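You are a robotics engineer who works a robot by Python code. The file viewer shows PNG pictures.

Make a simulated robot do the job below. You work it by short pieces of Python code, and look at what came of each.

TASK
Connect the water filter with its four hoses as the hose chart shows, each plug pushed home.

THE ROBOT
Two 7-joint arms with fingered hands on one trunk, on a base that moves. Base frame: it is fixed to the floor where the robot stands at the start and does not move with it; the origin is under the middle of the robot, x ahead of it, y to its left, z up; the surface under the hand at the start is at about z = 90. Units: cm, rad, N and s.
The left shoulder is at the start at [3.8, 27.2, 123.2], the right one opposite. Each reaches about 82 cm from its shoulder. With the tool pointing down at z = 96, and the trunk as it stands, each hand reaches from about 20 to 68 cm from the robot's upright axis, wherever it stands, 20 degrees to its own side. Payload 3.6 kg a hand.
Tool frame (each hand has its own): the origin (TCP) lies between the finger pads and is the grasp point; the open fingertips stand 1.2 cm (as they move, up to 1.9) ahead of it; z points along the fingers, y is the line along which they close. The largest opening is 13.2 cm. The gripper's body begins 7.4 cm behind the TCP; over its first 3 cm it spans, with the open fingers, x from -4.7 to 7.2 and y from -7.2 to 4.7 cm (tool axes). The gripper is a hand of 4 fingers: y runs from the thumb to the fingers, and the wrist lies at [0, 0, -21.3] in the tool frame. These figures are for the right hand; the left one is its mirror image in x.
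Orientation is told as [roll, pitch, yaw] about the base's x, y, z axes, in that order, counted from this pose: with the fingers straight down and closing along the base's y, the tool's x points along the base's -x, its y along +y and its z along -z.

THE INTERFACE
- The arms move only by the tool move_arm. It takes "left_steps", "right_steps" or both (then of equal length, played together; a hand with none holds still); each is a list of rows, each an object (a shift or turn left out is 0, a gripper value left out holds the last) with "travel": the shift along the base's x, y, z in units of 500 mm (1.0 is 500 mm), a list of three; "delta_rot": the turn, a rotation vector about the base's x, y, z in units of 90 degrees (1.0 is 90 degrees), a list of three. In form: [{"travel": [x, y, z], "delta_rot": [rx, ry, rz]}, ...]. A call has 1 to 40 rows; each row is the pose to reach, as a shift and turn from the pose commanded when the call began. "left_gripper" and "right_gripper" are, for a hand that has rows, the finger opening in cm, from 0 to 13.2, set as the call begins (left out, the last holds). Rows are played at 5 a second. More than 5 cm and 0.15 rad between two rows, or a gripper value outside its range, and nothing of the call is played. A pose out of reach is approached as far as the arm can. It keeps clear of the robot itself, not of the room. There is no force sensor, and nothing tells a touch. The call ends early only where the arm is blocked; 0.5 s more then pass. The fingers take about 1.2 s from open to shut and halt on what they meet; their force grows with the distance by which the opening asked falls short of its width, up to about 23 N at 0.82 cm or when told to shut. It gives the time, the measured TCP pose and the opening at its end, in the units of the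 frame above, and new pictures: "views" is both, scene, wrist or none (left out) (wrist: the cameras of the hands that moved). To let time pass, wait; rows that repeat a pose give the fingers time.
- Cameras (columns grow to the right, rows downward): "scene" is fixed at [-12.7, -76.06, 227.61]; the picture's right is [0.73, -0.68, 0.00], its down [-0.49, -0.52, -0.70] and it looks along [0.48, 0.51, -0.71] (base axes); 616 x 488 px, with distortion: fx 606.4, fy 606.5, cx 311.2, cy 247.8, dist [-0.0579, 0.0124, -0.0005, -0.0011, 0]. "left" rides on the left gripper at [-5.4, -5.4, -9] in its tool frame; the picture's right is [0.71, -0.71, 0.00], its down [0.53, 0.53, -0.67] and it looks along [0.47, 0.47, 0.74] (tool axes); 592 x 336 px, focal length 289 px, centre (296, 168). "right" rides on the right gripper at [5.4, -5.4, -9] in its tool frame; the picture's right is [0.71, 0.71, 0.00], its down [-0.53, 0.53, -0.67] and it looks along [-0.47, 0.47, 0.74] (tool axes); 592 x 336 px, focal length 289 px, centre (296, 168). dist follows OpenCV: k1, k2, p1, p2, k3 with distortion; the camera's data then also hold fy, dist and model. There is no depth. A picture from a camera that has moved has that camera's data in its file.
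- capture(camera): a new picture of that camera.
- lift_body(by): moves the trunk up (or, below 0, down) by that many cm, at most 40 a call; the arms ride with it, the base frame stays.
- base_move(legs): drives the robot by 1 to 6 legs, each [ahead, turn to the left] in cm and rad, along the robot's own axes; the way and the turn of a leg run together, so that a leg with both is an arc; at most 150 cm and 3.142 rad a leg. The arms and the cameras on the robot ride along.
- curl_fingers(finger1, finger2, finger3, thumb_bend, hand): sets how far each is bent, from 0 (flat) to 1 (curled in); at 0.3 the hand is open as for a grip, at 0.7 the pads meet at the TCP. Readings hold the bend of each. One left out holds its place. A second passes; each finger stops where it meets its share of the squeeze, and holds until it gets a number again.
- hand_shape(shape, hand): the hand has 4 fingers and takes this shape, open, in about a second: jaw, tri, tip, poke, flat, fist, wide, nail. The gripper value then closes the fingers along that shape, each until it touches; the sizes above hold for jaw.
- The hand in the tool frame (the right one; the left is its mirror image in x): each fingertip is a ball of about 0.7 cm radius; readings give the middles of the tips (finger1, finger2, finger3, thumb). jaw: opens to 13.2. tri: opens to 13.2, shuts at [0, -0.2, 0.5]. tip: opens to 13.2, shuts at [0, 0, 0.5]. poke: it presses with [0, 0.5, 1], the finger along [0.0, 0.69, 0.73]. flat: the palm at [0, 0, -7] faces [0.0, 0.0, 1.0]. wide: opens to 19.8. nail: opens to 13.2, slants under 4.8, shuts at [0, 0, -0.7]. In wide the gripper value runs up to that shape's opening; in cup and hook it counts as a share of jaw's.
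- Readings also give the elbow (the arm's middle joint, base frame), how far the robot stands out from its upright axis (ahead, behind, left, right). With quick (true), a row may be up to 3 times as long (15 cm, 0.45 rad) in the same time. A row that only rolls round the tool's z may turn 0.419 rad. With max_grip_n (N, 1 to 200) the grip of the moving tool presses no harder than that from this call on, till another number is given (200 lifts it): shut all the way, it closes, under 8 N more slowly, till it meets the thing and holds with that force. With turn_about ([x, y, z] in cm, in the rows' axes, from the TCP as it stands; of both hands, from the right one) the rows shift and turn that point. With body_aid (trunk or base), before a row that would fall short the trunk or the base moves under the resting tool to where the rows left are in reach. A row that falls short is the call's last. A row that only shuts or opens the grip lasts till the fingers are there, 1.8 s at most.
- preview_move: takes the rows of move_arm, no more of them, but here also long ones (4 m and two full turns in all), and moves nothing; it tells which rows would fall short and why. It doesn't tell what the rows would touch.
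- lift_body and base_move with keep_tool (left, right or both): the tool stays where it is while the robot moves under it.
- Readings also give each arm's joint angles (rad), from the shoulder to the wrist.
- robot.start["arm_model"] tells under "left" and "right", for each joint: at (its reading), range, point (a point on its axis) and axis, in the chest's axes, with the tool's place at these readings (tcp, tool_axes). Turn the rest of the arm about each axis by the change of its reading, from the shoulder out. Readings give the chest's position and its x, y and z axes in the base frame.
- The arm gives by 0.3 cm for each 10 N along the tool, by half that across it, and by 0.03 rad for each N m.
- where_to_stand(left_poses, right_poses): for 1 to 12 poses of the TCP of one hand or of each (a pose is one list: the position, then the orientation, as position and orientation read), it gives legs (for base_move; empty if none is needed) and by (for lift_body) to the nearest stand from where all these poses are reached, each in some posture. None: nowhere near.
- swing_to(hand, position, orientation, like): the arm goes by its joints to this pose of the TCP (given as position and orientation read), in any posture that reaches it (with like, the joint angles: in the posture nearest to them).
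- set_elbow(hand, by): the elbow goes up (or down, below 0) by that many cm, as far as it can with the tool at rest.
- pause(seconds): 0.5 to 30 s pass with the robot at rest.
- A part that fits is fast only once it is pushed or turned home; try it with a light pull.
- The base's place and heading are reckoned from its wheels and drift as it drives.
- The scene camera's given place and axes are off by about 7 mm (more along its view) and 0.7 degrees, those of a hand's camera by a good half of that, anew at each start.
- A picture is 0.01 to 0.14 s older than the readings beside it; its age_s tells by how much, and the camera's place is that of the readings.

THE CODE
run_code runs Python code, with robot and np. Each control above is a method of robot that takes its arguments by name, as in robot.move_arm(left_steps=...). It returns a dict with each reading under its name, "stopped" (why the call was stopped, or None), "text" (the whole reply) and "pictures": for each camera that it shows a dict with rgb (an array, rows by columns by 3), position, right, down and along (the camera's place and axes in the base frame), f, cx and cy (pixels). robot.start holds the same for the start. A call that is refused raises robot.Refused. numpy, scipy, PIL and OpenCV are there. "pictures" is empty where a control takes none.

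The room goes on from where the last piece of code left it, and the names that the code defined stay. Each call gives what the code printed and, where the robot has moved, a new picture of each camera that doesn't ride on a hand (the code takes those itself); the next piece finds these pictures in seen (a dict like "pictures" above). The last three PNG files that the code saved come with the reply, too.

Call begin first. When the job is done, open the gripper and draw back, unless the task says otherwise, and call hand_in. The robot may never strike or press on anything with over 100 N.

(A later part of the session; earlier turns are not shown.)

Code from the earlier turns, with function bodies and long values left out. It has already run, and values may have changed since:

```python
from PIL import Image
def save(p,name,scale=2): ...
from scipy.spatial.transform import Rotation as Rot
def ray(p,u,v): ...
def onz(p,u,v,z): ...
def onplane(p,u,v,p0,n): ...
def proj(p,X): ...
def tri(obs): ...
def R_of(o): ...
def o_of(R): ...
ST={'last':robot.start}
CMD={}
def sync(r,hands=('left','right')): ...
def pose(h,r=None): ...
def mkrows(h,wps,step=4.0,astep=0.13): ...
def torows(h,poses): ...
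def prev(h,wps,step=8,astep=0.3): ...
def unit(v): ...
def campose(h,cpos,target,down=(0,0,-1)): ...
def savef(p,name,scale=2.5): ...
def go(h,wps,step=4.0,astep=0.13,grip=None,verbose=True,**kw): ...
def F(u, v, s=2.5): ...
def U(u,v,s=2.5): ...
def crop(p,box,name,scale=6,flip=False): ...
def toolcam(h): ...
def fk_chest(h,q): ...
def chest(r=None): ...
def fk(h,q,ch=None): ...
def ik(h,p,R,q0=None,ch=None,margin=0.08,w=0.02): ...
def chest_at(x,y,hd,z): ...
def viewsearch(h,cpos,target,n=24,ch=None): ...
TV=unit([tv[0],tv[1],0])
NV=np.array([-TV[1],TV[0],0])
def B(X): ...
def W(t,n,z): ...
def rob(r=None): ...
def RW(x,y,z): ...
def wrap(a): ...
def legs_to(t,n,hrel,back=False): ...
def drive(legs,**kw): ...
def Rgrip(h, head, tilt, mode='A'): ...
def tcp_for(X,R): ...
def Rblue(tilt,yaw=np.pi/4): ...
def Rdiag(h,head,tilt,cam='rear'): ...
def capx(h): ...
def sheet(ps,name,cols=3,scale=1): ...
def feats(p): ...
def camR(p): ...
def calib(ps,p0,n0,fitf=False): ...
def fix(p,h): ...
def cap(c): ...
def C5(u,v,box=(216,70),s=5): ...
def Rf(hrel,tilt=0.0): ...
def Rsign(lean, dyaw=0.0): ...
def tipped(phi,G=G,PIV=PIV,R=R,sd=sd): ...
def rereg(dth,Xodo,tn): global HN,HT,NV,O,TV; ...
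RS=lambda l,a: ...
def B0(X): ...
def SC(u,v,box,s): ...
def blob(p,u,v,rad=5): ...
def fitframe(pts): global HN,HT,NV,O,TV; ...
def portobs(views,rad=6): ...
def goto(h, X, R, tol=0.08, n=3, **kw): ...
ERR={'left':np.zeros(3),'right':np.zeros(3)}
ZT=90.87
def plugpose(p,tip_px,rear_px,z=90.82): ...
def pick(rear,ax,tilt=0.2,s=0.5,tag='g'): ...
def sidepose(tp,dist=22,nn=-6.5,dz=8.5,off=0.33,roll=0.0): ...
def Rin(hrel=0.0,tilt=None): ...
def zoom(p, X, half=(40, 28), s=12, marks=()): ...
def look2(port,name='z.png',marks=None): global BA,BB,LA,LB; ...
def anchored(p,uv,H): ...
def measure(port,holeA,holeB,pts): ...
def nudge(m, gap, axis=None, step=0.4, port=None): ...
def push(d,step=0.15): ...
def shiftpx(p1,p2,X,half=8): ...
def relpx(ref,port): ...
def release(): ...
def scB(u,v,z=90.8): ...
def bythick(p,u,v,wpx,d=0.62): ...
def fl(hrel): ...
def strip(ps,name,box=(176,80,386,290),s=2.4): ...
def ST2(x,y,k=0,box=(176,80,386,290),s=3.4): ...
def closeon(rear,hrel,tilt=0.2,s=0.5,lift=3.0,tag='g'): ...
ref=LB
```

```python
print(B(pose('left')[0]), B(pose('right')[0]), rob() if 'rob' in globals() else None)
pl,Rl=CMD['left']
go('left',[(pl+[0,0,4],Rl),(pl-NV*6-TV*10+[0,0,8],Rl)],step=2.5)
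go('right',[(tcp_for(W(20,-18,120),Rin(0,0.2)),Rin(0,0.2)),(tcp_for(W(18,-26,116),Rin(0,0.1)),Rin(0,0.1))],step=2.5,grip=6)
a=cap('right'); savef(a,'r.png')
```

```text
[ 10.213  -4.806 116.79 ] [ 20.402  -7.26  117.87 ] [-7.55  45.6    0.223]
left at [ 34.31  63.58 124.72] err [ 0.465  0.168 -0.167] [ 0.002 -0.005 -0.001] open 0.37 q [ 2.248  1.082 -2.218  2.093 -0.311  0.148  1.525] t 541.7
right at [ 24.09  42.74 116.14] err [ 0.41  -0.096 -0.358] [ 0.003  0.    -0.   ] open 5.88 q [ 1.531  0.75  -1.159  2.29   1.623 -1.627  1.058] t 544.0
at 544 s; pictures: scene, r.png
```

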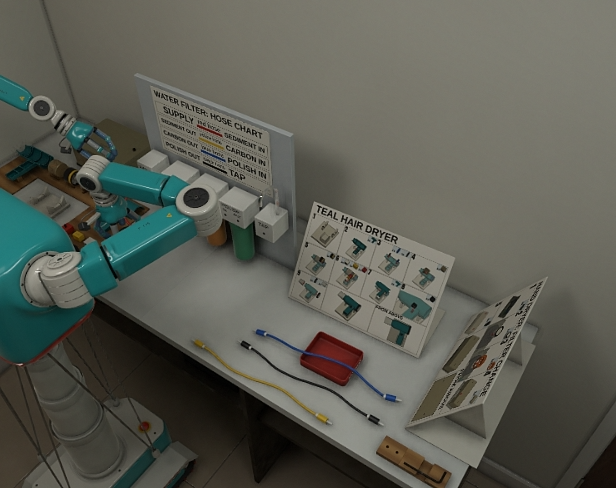

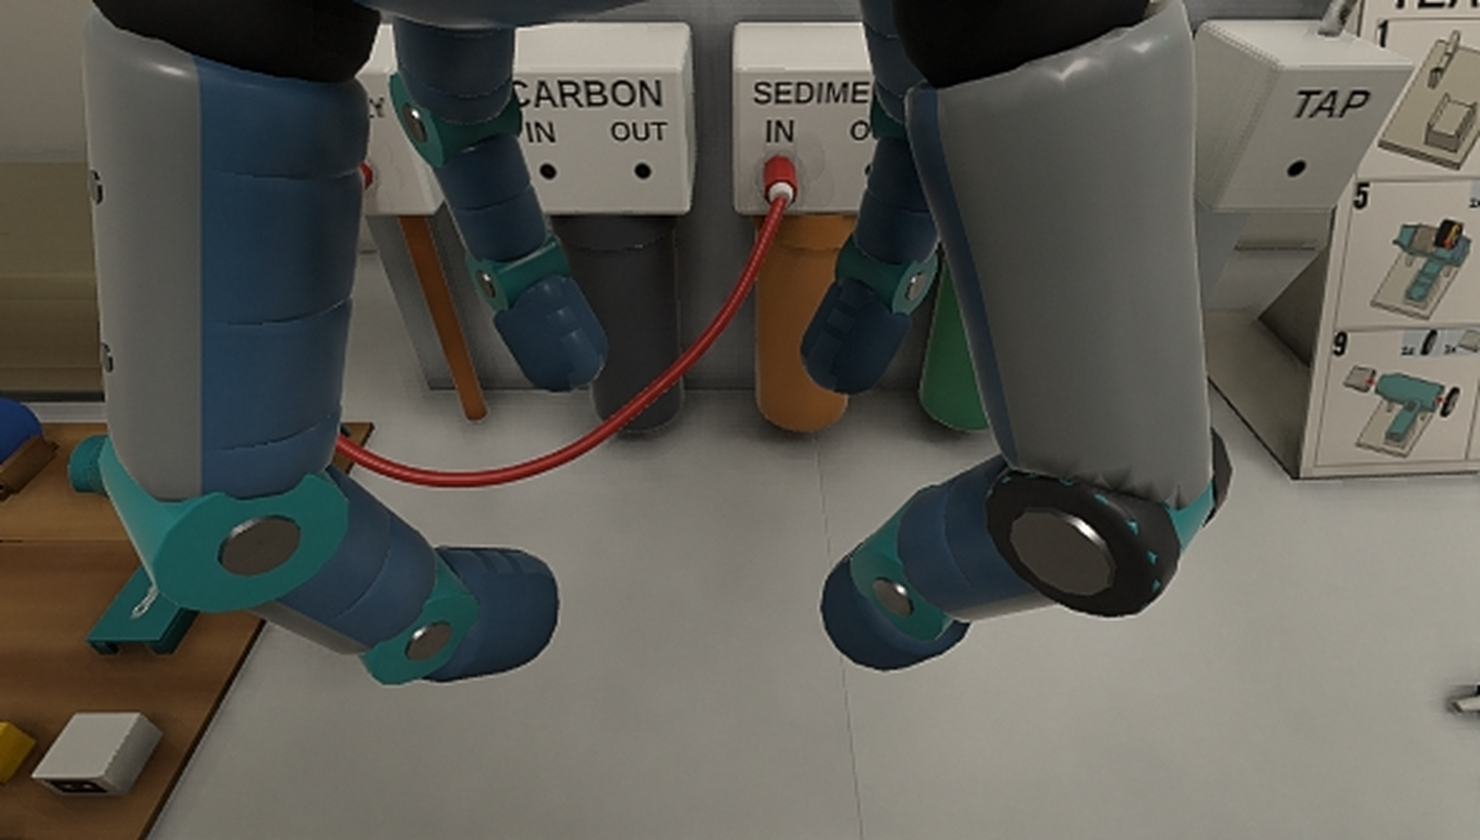

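```python
print(scB(195,342),scB(205,348),scB(243,344),scB(252,349),scB(257,332),scB(268,335))
R=Rin(1.4,0.2)
wps=[(tcp_for(W(30,-28,112),Rin(0.6,0.2)),Rin(0.6,0.2)),(tcp_for(W(45.5,-29.5,104),R),R),(tcp_for(W(45.5,-29.5,97),R),R)]
print(prev('right',wps))
```

```text
[ 42.943 -30.155  90.8  ] [ 46.548 -30.135  90.8  ] [ 54.337 -23.272  90.8  ] [ 57.405 -23.208  90.8  ] [ 55.044 -17.876  90.8  ] [ 58.21  -16.991  90.8  ]
right hand would fall short: row 2, 3, 4, 5, 6, 7 (row 2: joint 4, 6 at its end (1 is at the shoulder); short by 0.5 cm and 0.017 rad; another posture of the arm reaches the last pose; with body_aid the robot looks for a place from which the rows are in reach)
right fingertips at the last pose, as now bent (base frame): [[24.6, 12.7, 96.4], [24.3, 17.8, 97.4], [29.4, 18.1, 97.3], [29.7, 13.1, 96.3]]
{'stopped': None, 'text': 'right hand would fall short: row 2, 3, 4, 5, 6, 7 (row 2: joint 4, 6 at its end (1 is at the shoulder); short by 0.5 cm and 0.017 rad; another posture of the arm reaches the last pose; with body_aid the robot looks for a place from which the rows are in reach)\nright fingertips at the last pose, as now bent (base frame): [[24.6, 12.7, 96.4], [24.3, 17.8, 97.4], [29.4, 18.1, 97.3], [29.7, 13.1, 96.3]]', 'right hand would fall short': 'row 2, 3, 4, 5, 6, 7 (row 2: joint 4, 6 at its end (1 is at the shoulder); short by 0.5 cm and 0.017 rad; another posture of the arm reaches the last pose; with body_aid the robot looks for a place from which the rows are in reach)', 'right fingertips at the last pose, as now bent (base frame)': [[24.6, 12.7, 96.4], [24.3, 17.8, 97.4], [29.4, 18.1, 97.3], [29.7, 13.1, 96.3]], 'pictures': {}}
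at 544 s; pictures: scene
```

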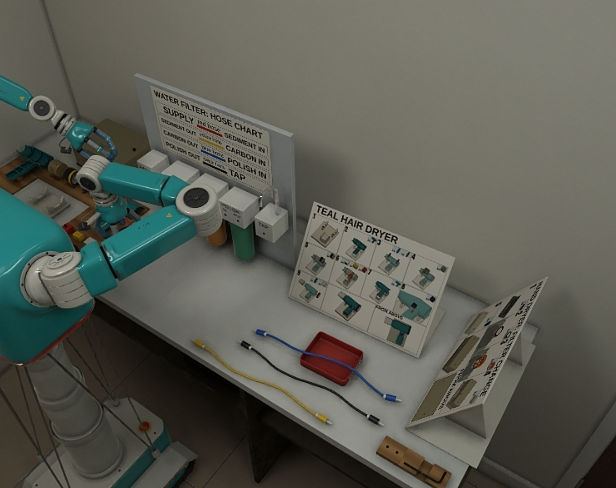

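```python
R=Rin(1.45,0.2)
wps=[(tcp_for(W(27,-23,110),Rin(0.3,0.1)),Rin(0.3,0.1)),(tcp_for(W(36,-24,101),Rin(0.9,0.1)),Rin(0.9,0.1)),(tcp_for(W(45.5,-29.5,97),R),R)]
x=prev('right',wps)
x=prev('right',wps+[(tcp_for(W(45.5,-30,91),R),R)])
```

```text
every row is in reach
right fingertips at the last pose, as now bent (base frame): [[24.7, 12.5, 96.3], [24.1, 17.6, 97.4], [29.3, 18.2, 97.3], [29.9, 13.2, 96.3]]
every row is in reach
right fingertips at the last pose, as now bent (base frame): [[24.3, 12.4, 90.3], [23.7, 17.5, 91.4], [28.8, 18.1, 91.3], [29.4, 13.1, 90.3]]
at 544 s; pictures: scene
```

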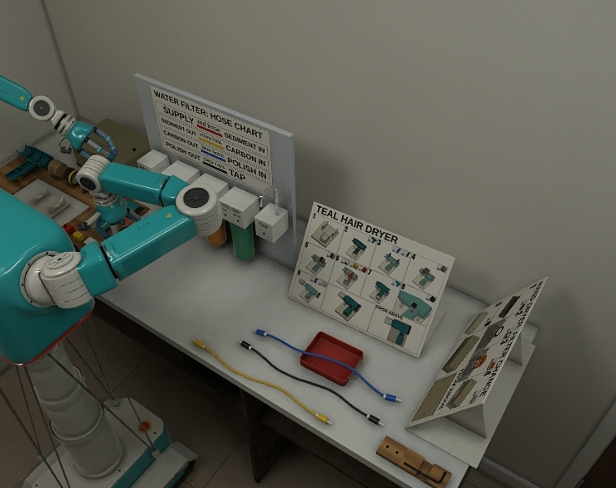

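```python
go('right',wps[:2],step=3,grip=5)
goto('right',W(45.5,-29.8,96),R,step=2.5)
a=cap('right'); savef(a,'r.png')
```

```text
right at [ 30.18  25.71 101.41] err [ 0.314 -0.061 -0.088] [-0.003 -0.     0.003] open 4.94 q [ 1.059  1.346 -1.353  2.347  1.281 -1.203 -0.422] t 546.2
right tips at [ 45.533 -29.813  95.93 ] err [-0.003 -0.034 -0.07 ] ang [-0.001  0.003  0.003] open 4.94 q [ 0.83  1.68 -1.48  2.31  1.34 -0.79 -1.4 ] t 549.1
at 549 s; pictures: scene, r.png
```

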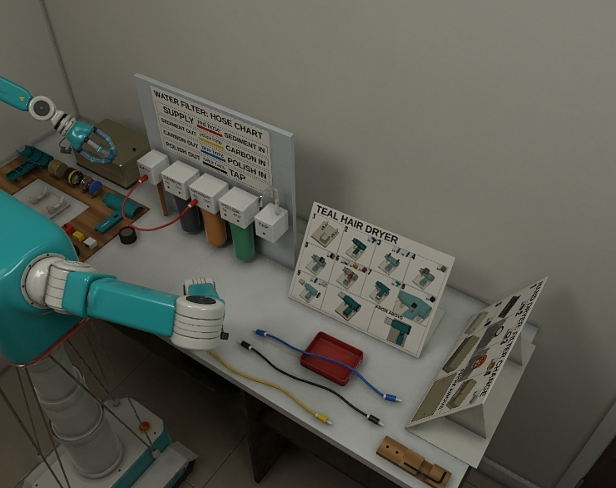

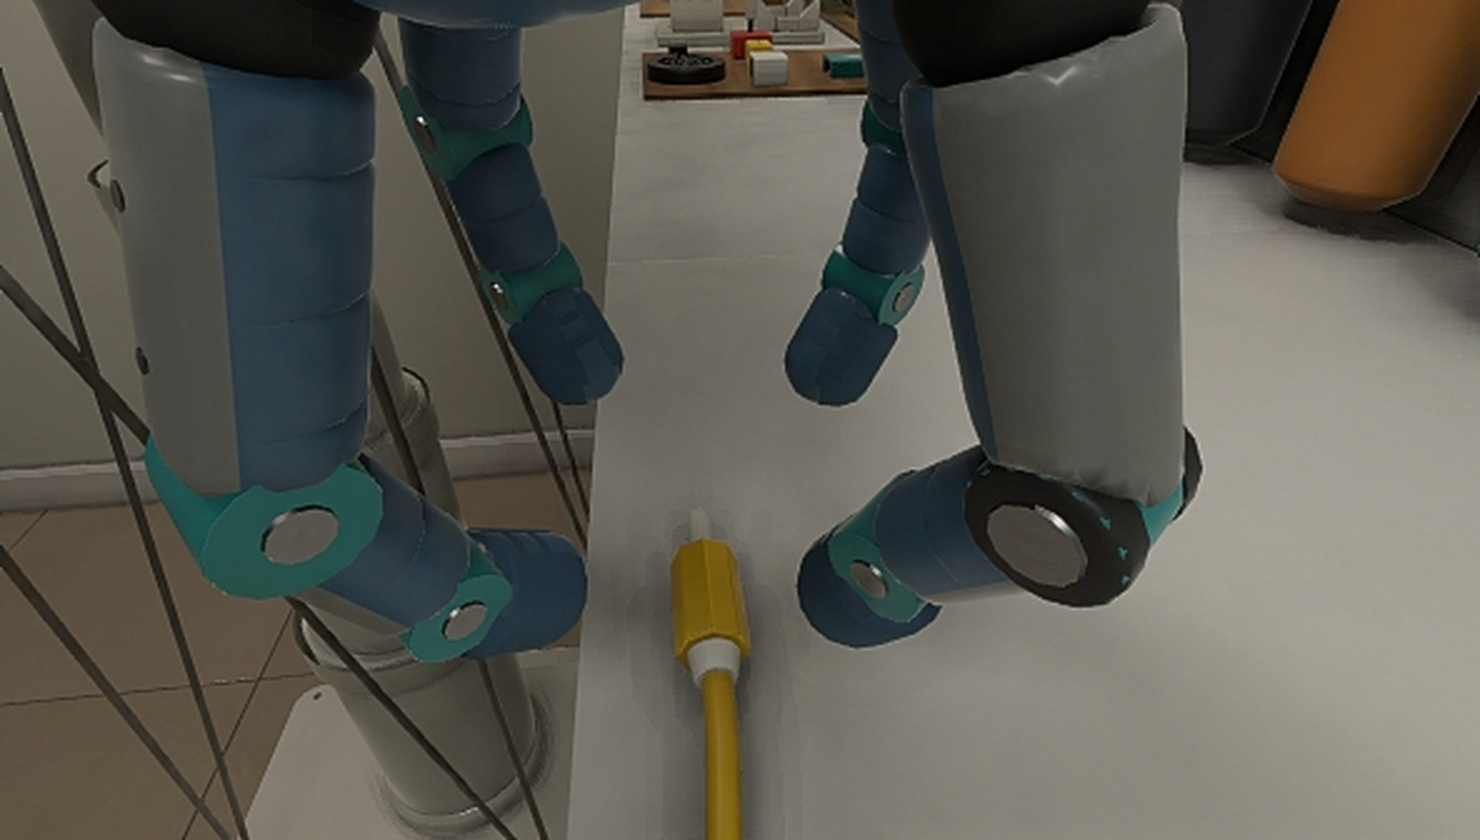

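```python
rear,ax=plugpose(a,F(699,517),F(717,674))
print(B(onz(a,*F(704,556),90.82)))
```

```text
plug rear [ 46.133 -29.56   90.82 ] len 4.54 hrel 1.58
[ 42.924 -29.579  90.82 ]
at 549 s; pictures: none, as the robot has not moved
```

```python
R,c=pick(rear,ax)
savef(c,'r.png')
```

```text
right tips at [ 45.78  -29.526  92.86 ] err [ 0.075 -0.132 -0.14 ] ang [-0.003  0.004  0.001] open 3.55 q [ 0.8   1.6  -1.5   2.22  1.33 -0.78 -1.54] t 551.7
right tips at [ 45.606 -29.566  91.3  ] err [-0.005  0.028  0.048] ang [-0.003  0.004  0.001] open 3.55 q [ 0.77  1.56 -1.51  2.19  1.29 -0.76 -1.53] t 552.7
[[1.08, -0.05, 0.48], [-0.03, 1.7, 0.59], [-1.33, -0.06, 0.62], [-0.04, -0.61, 0.41]]
right at [26.86 14.99 94.55] err [ 0.302  0.03  -0.106] [-0.002  0.002 -0.   ] open 0.9 q [ 0.805  1.628 -1.482  2.248  1.351 -0.792 -1.55 ] t 558.4
[[1.08, 0.06, 0.39], [-0.03, 1.7, 0.59], [-1.32, 0.04, 0.62], [0.02, -0.61, 0.31]]
at 559 s; pictures: scene, g.png, r.png
```

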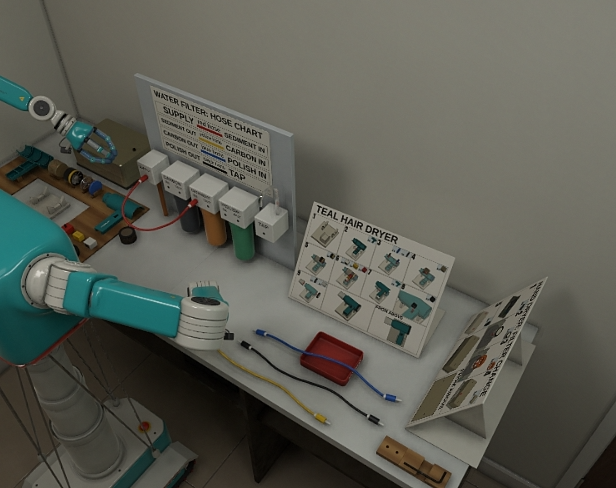

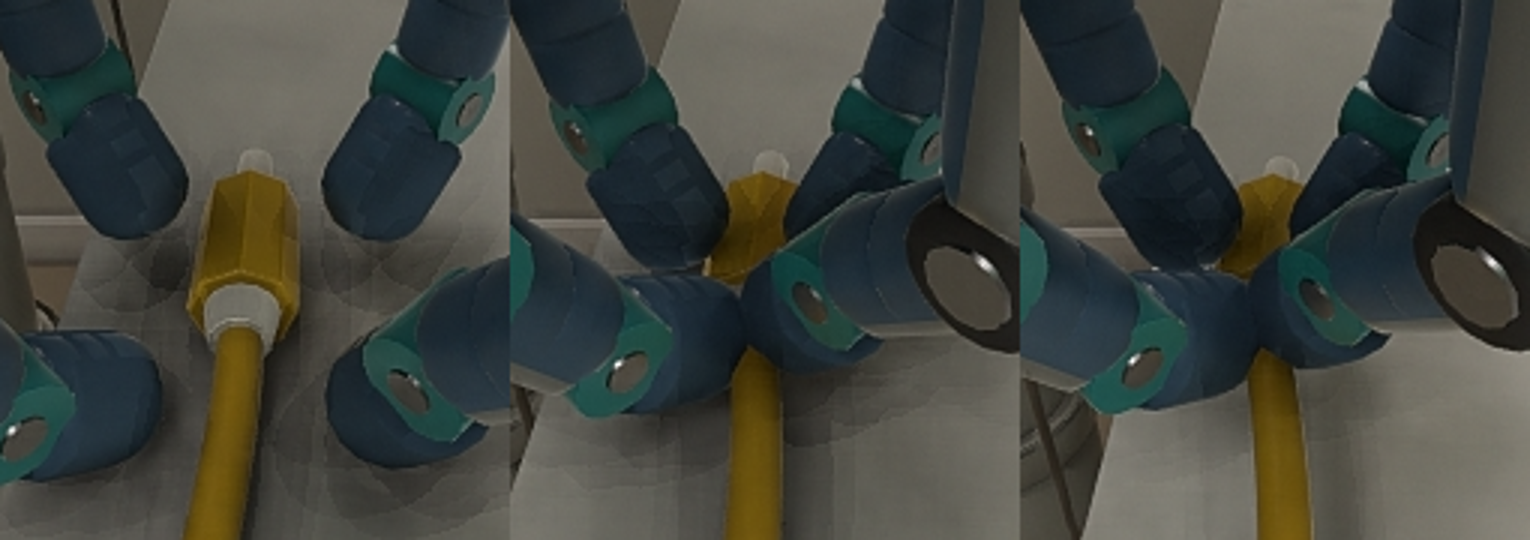

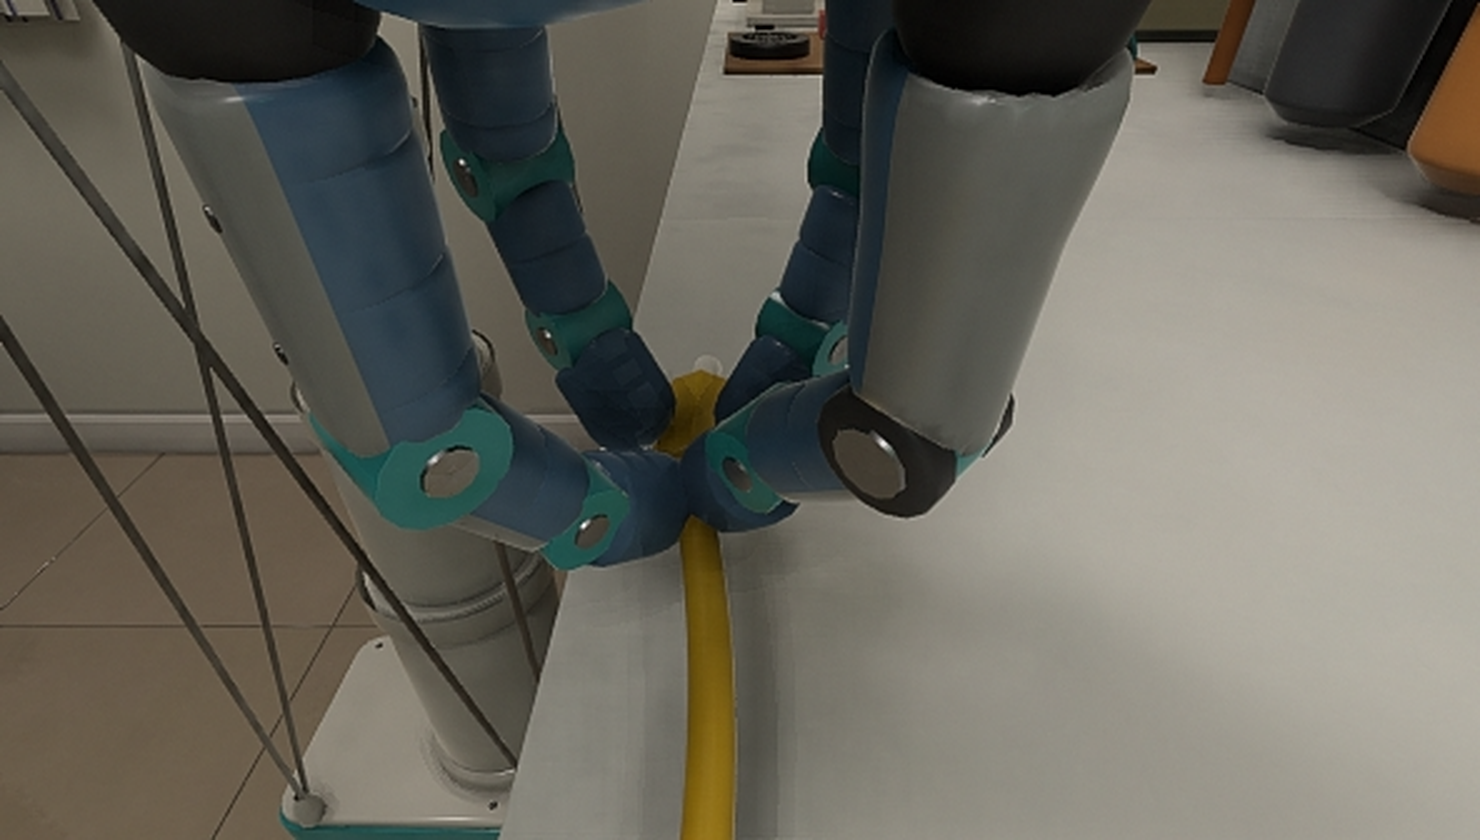

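```python
def WP(t,n,z,h,tl=0.2): 
    R=Rin(h,tl); return (tcp_for(W(t,n,z),R),R)
wps=[WP(30,-28,95,1.45),WP(17,-26,97,1.1),WP(11,-23,102,0.6)]
x=prev('right',wps+[WP(9.3,-18,109,0.2),WP(9.3,-10,110.3,0,0.25)])
go('right',wps,step=1.5,astep=0.08)
a=cap('right'); savef(a,'r.png')
```

```text
every row is in reach
right fingertips at the last pose, as now bent (base frame): [[36.6, 55.7, 110.1], [38.4, 56.6, 110.4], [38.6, 54.5, 110.3], [37.2, 54.6, 110.3]]
right at [ 25.17  50.4  102.37] err [ 0.231  0.118 -0.12 ] [-0.002  0.006  0.002] open 0.0 q [ 1.126  0.463 -1.223  2.082  1.045 -1.625  0.351] t 564.6
at 565 s; pictures: scene, r.png
```

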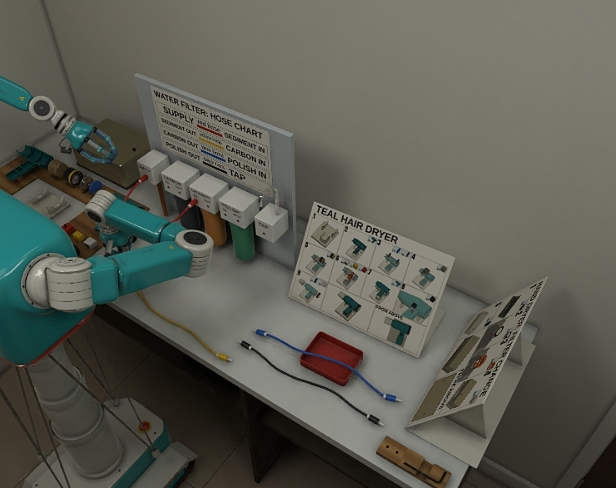

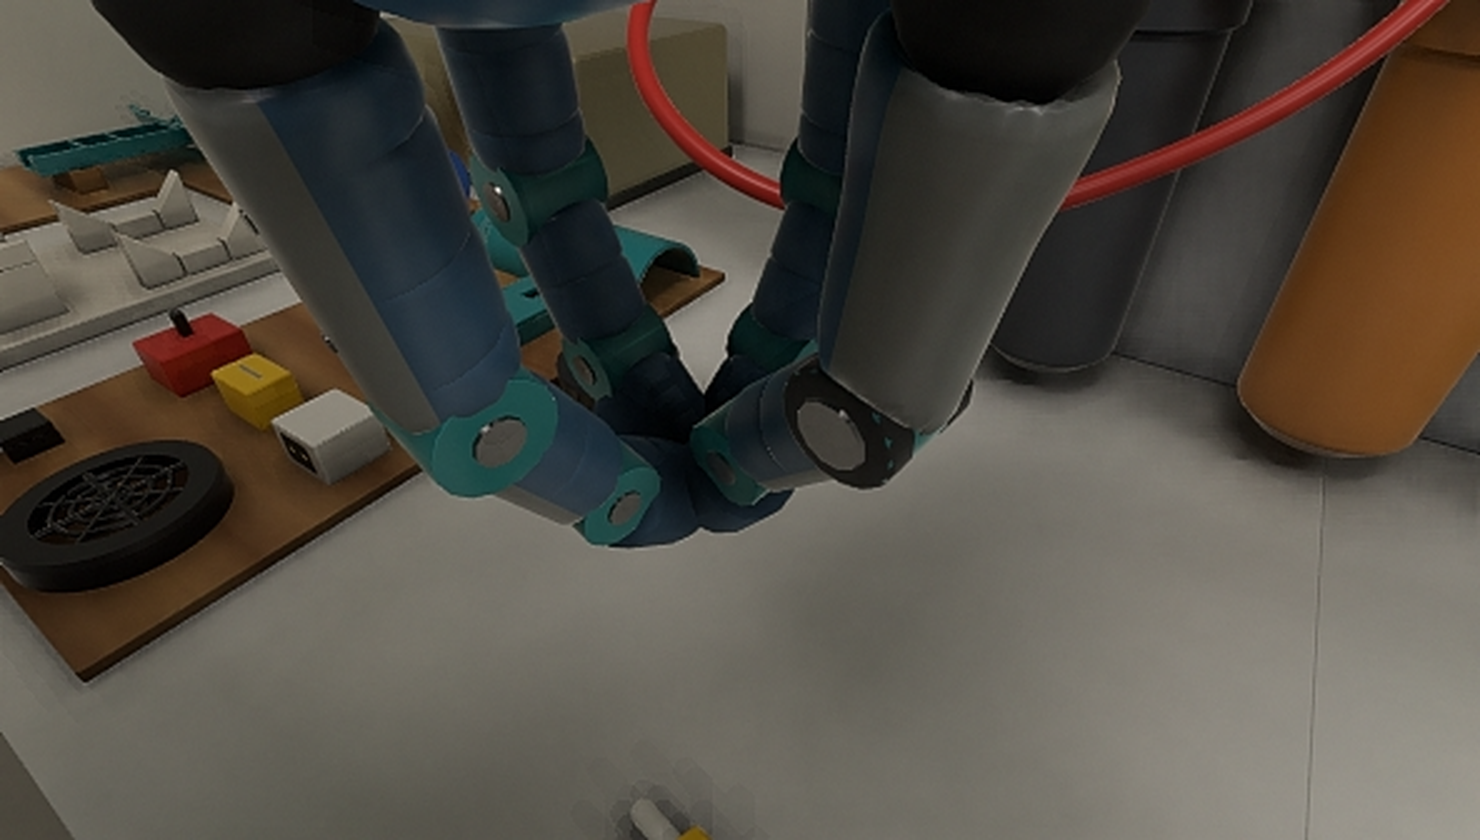

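```python
X=onz(a,*F(645,812),90.82); print(B(X))
goto('right',W(13,-25.5,97),Rin(1.2,0.2),step=2,grip=5)
a=cap('right'); savef(a,'r.png')
```

```text
[  9.726 -24.115  90.82 ]
right tips at [ 13.    -25.492  96.99 ] err [ 0.01   0.002 -0.01 ] ang [0.    0.003 0.001] open 4.95 q [ 1.08  0.58 -1.37  2.13  1.03 -1.39 -0.24] t 566.1
at 566 s; pictures: scene, r.png
```

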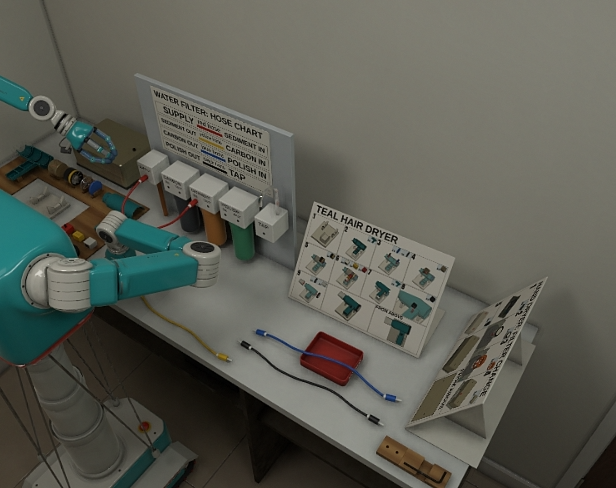

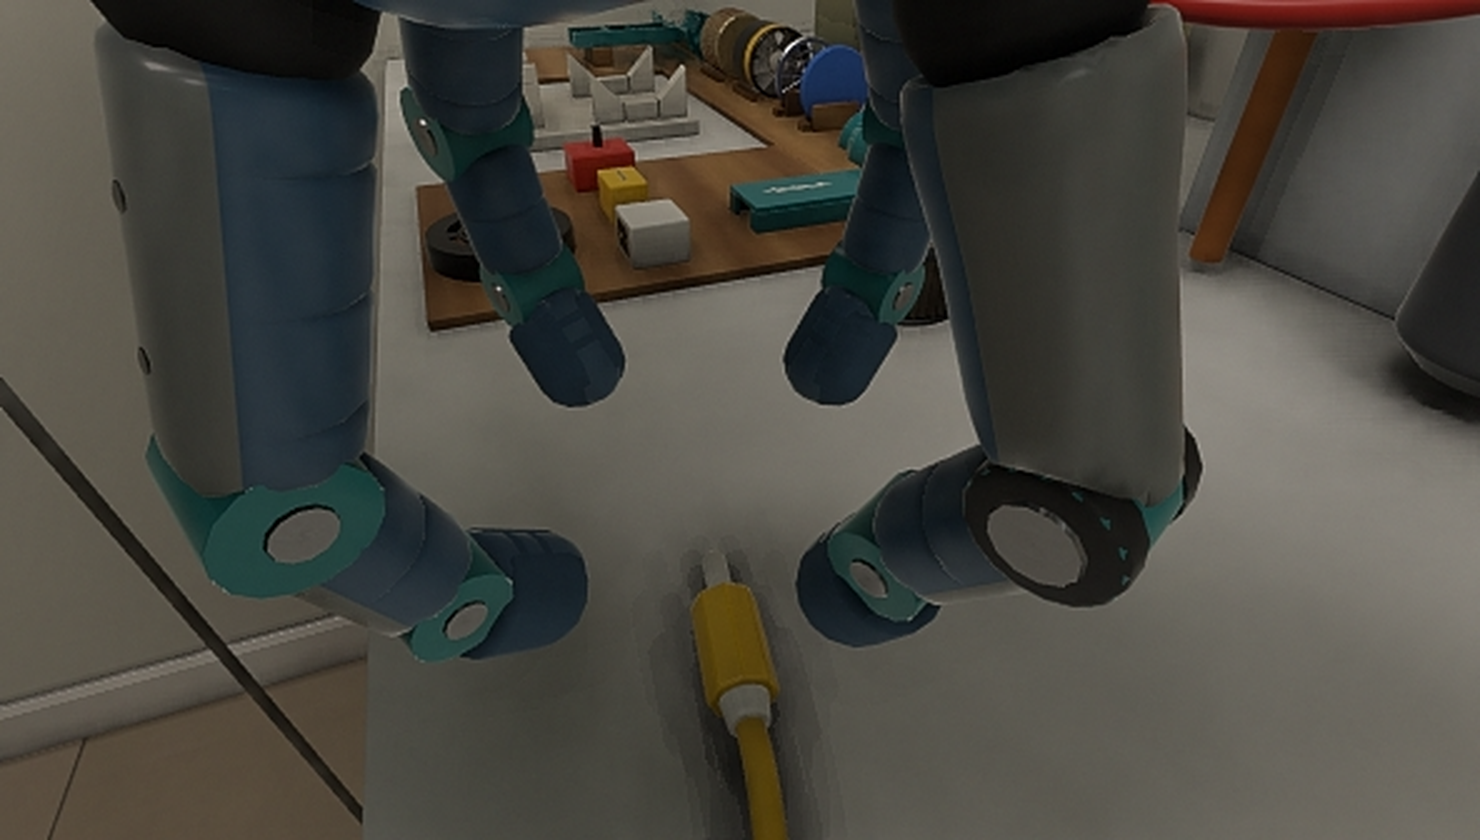

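```python
rear,ax=plugpose(a,F(714,556),F(748,721))
def leftview(X,cp,off=0.33,roll=0.0):
    d=unit(X-cp); up=unit(np.array([0,0,1.])-d*d[2]); up=Rot.from_rotvec(d*roll).as_matrix()@up
    al=d*np.cos(off)+up*np.sin(off)
    return campose('left',cp,cp+al,down=up*np.cos(off)-d*np.sin(off))
p,R_=leftview(rear+[0,0,0.5],W(-10,-20,102),off=0.33)
print(B(p),B(p+R_@np.array([0,0,-21.3])),B(p+R_@np.array([0,0,-9])))
x=prev('left',[(p+[0,0,10],R_),(p,R_)])
print(np.array(ST['last']['left_elbow']), B(ST['last']['left_elbow']))
```

```text
plug rear [ 14.299 -25.085  90.82 ] len 4.58 hrel 1.38
[  1.491 -22.405 100.773] [-12.918 -19.389 116.168] [ -4.598 -21.131 107.278]
every row is in reach
left fingertips at the last pose, as now bent (base frame): [[23.2, 60.0, 99.7], [23.1, 59.0, 100.7], [24.5, 59.1, 100.6], [24.4, 60.0, 99.8]]
[  5.    92.35 153.18] [-34.511 -32.619 153.18 ]
at 566 s; pictures: scene
```

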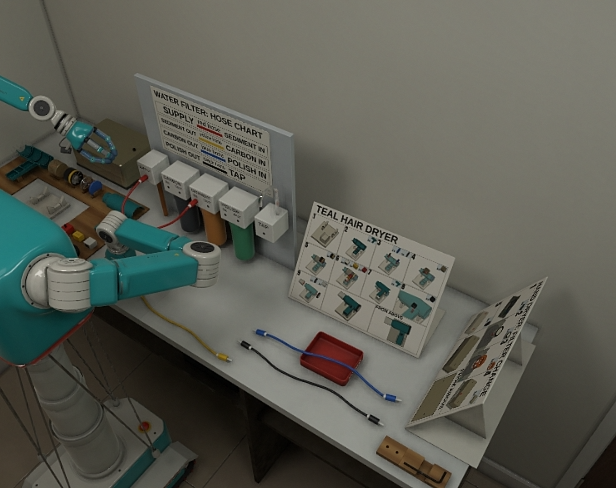

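```python
p,R_=leftview(rear+[0,0,0.5],W(-11,-22,102),off=0.33)
go('left',[(p+[0,0,14]-TV*3,R_),(p,R_)],step=2.5)
hrel=1.38; tilt=0.2; R=Rin(hrel,tilt); X=rear+ax*0.6
goto('right',[X[0],X[1],93.0],R,step=1.5,grip=3.6)
goto('right',[X[0],X[1],ZT+1.77*np.sin(tilt)+0.03],R,step=0.6,n=1)
def tipsW(h='right'):
    p_,R_=pose(h); return np.array([B(p_+R_@np.array(f)) for f in ST['last'][h+'_fingertips']])
print(tipsW())
def duo(X,name='z.png',hb=(35,25),s=14):
    a=cap('right'); b=cap('left')
    za=np.asarray(Image.fromarray(np.asarray(a['rgb'])[::-1,::-1][120:225,240:322].astype(np.uint8)).resize((547,700),Image.BICUBIC))
    zb,_=zoom(b,X,half=hb,s=s); zb=zb[:700]
    im=np.hstack([za,zb]); Image.fromarray(im).save(name); return a,b
a,b=duo(rear+ax*2)
```

```text
left at [ 22.77  60.51 100.79] err [ 0.595  0.204 -0.094] [-0.001 -0.001 -0.001] open 0.37 q [ 1.607  0.895 -2.121  2.094 -0.576  0.101  1.012] t 569.9
right tips at [ 13.719 -24.972  93.07 ] err [ 0.002 -0.011  0.07 ] ang [ 0.003  0.001 -0.002] open 3.62 q [ 1.04  0.6  -1.44  2.05  1.01 -1.27 -0.49] t 572.2
right tips at [ 13.681 -25.045  91.38 ] err [-0.078  0.009  0.128] ang [ 0.003  0.001 -0.002] open 3.62 q [ 1.01  0.58 -1.46  2.02  0.97 -1.25 -0.5 ] t 573.9
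[[ 15.035 -27.104  91.025]
 [ 11.574 -26.441  91.721]
 [ 12.337 -23.017  91.742]
 [ 15.68  -23.686  91.049]]
at 574 s; pictures: scene, z.png
```

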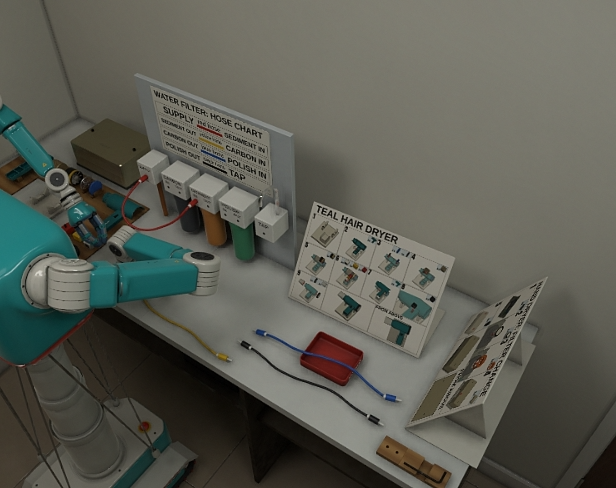

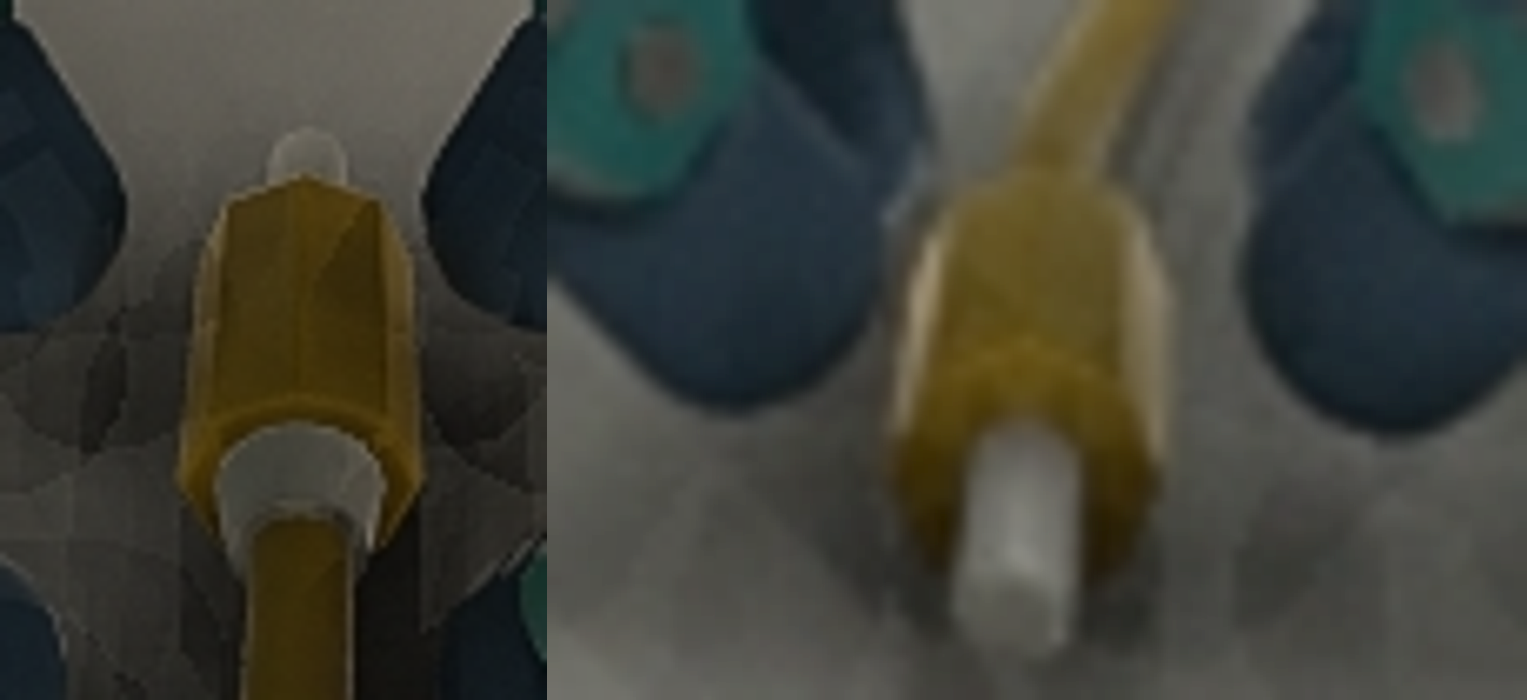

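```python
go('right',[(tcp_for([X[0],X[1],ZT+0.6*np.sin(tilt)-0.15],R)+ERR['right'],R)],step=0.06,grip=0,verbose=False)
r=robot.pause(seconds=1.2); ST['last']=r; print(r['right_fingertips']); print(tipsW()); print(pose('right')[0]-CMD['right'][0],ERR['right'])
a,b=duo(rear+ax*2)
```

```text
[[0.95, 0.06, 0.48], [0.02, 1.61, 0.57], [-1.54, 0.01, 0.59], [-0.01, -0.98, 0.44]]
[[ 14.167 -25.919  91.298]
 [ 12.381 -26.017  91.576]
 [ 12.832 -23.829  91.553]
 [ 14.5   -24.543  91.327]]
[0.328 0.117 0.353] [-0.456 -0.138  0.218]
at 578 s; pictures: scene, z.png
```

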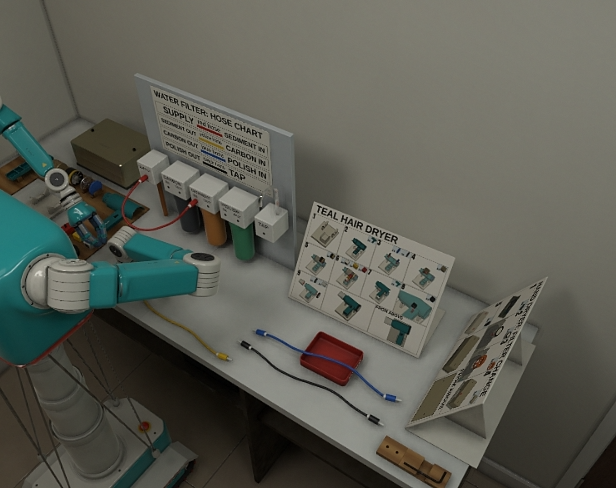

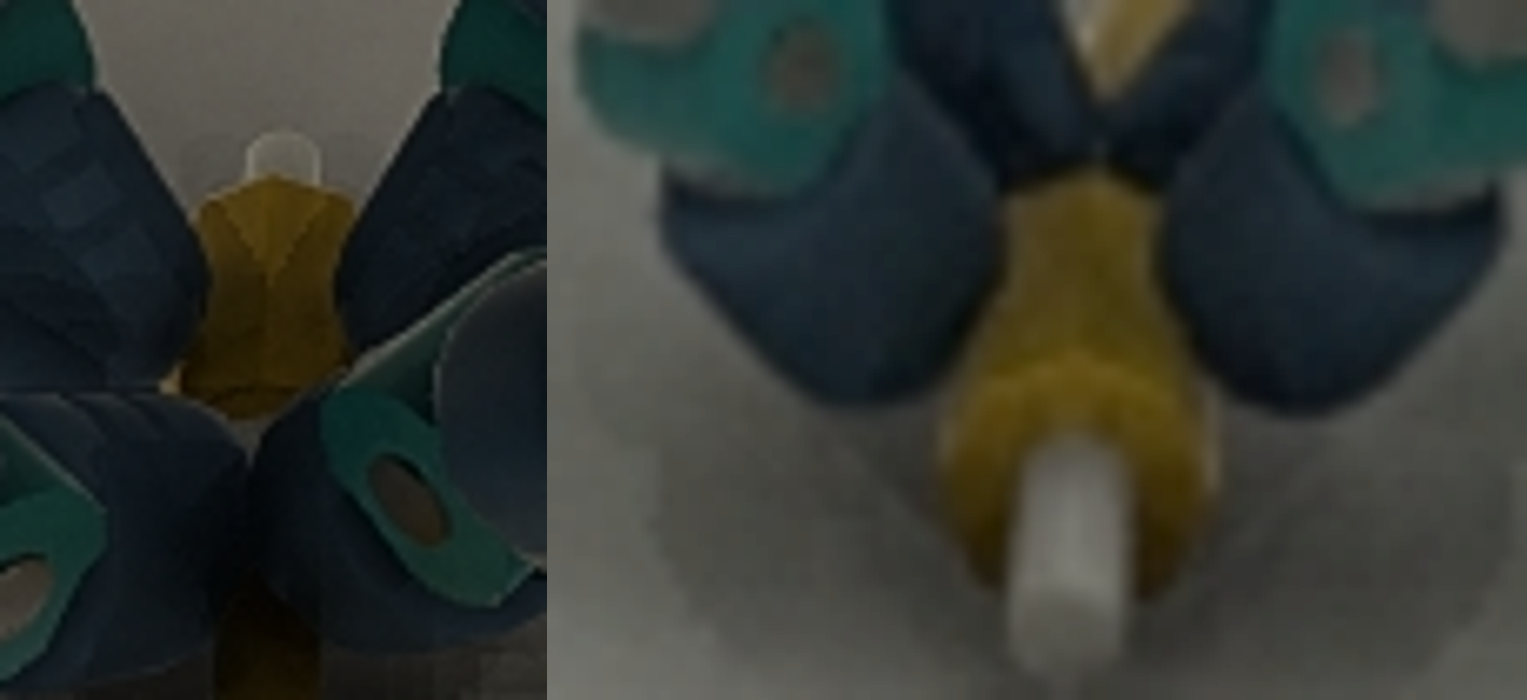

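```python
tilt=0.19; R=Rin(hrel,tilt); X=rear+ax*0.55
go('right',[(tcp_for([X[0],X[1],91.6],R)+ERR['right'],R)],step=0.15,grip=2.9,verbose=False)
r=robot.pause(seconds=0.5); ST['last']=r
goto('right',[X[0],X[1],91.4],R,step=0.3,n=2,tol=0.05); print(tipsW())
for k in range(3):
    p,R=CMD['right']; go('right',[(p-[0,0,0.15],R)],step=0.08,verbose=False); print(tipsW()[:,2],ST['last']['right_fingertips'],(pose('right')[0]-CMD['right'][0]).round(2))
a,b=duo(rear+ax*2)
```

```text
right tips at [ 13.82  -24.955  91.34 ] err [ 0.04  -0.056 -0.061] ang [ 0.006  0.    -0.   ] open 2.91 q [ 1.02  0.58 -1.46  2.01  0.98 -1.25 -0.5 ] t 581.7
[[ 15.008 -26.711  91.052]
 [ 12.07  -26.15   91.563]
 [ 12.636 -23.264  91.675]
 [ 15.549 -23.777  91.068]]
[91.012 91.523 91.635 91.028] [[2.14, -0.02, 0.49], [0.0, 2.13, 0.57], [-2.09, 0.06, 0.46], [0.01, -2.11, 0.48]] [ 0.23 -0.05 -0.03]
[90.832 91.337 91.454 90.854] [[2.14, -0.02, 0.49], [0.0, 2.13, 0.57], [-2.09, 0.06, 0.46], [0.01, -2.11, 0.48]] [ 0.29  0.23 -0.06]
[90.804 91.292 91.401 90.818] [[2.14, -0.02, 0.49], [0.0, 2.13, 0.57], [-2.09, 0.06, 0.46], [0.01, -2.11, 0.48]] [0.31 0.23 0.05]
at 583 s; pictures: scene, z.png
```

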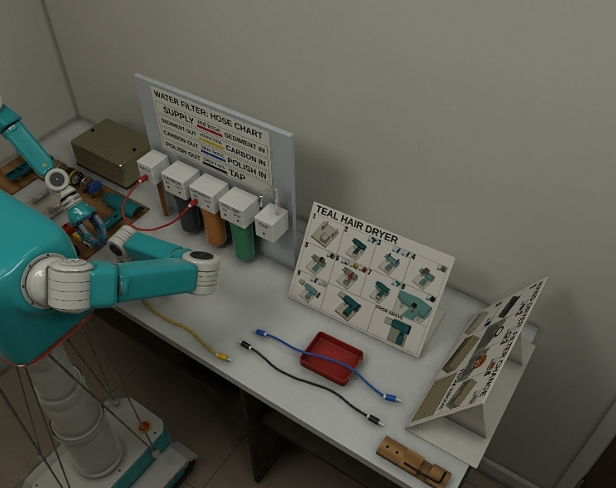

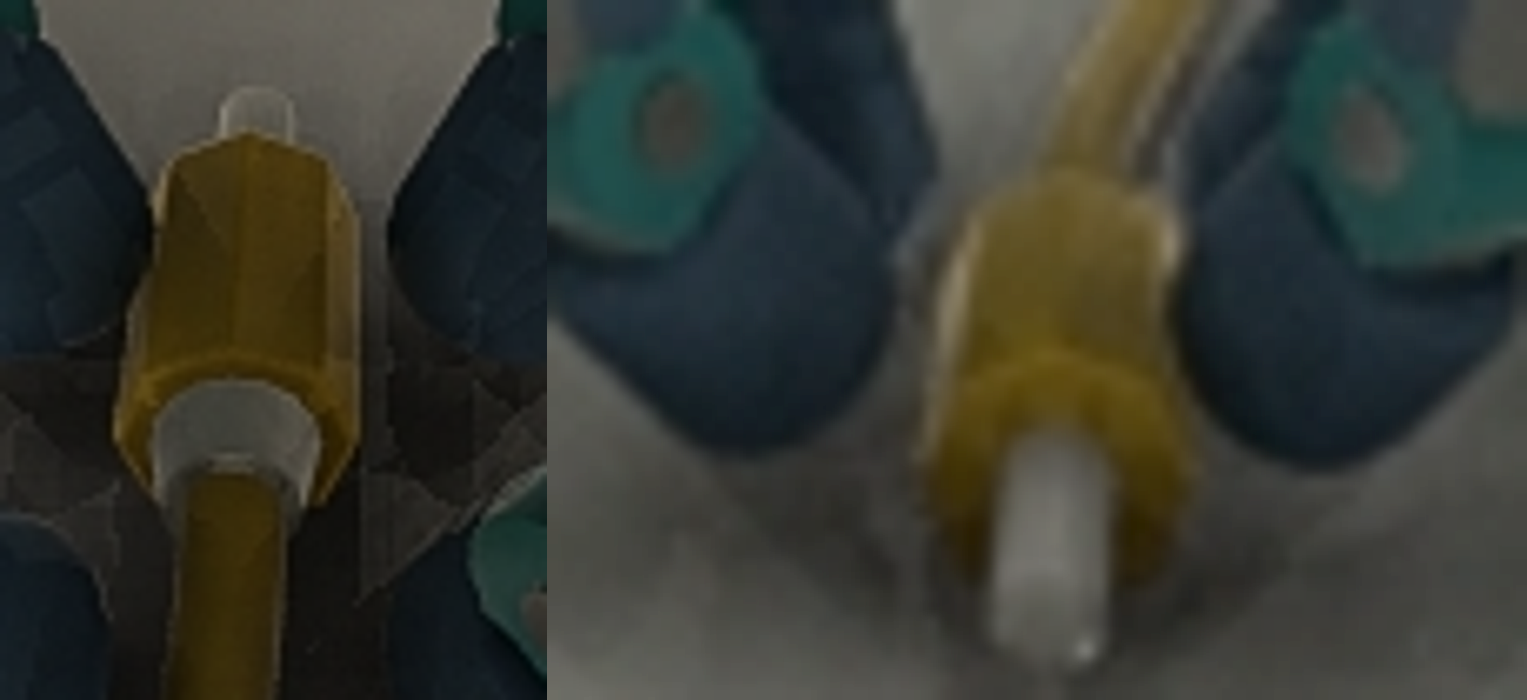

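```python
p,R=CMD['right']; go('right',[(p-[0,0,0.15],R)],step=0.15,verbose=False)
p,R=CMD['right']; go('right',[(p-[0,0,0.05],R)],step=0.05,grip=0,verbose=False)
r=robot.pause(seconds=1.0); ST['last']=r; print(r['right_fingertips']); print(tipsW()); print(pose('right')[0]-CMD['right'][0],ERR['right'])
a,b=duo(rear+ax*2,'z1.png')
p,R=CMD['right']; r=go('right',[(p+[0,0,2.0],R)],step=0.5)
r=robot.pause(seconds=1.5); ST['last']=r; print(r['right_fingertips'])
a,b=duo(rear+ax*2+[0,0,1.7],'z2.png')
```

```text
[[1.01, 0.1, 0.5], [-0.01, 1.58, 0.36], [-1.53, -0.04, 0.43], [0.03, -0.91, 0.51]]
[[ 14.384 -25.807  90.758]
 [ 12.643 -25.797  91.225]
 [ 13.126 -23.629  91.145]
 [ 14.674 -24.43   90.745]]
[0.326 0.001 0.049] [-0.226 -0.137  0.08 ]
right at [23.74 46.98 93.23] err [ 0.236  0.001 -0.091] [-0.002  0.002 -0.003] open 1.35 q [ 1.04   0.588 -1.445  2.037  1.012 -1.279 -0.492] t 587.1
[[1.01, 0.1, 0.5], [-0.03, 1.8, 0.42], [-1.58, 0.05, 0.41], [-0.03, -1.05, 0.51]]
at 589 s; pictures: scene, z1.png, z2.png
```

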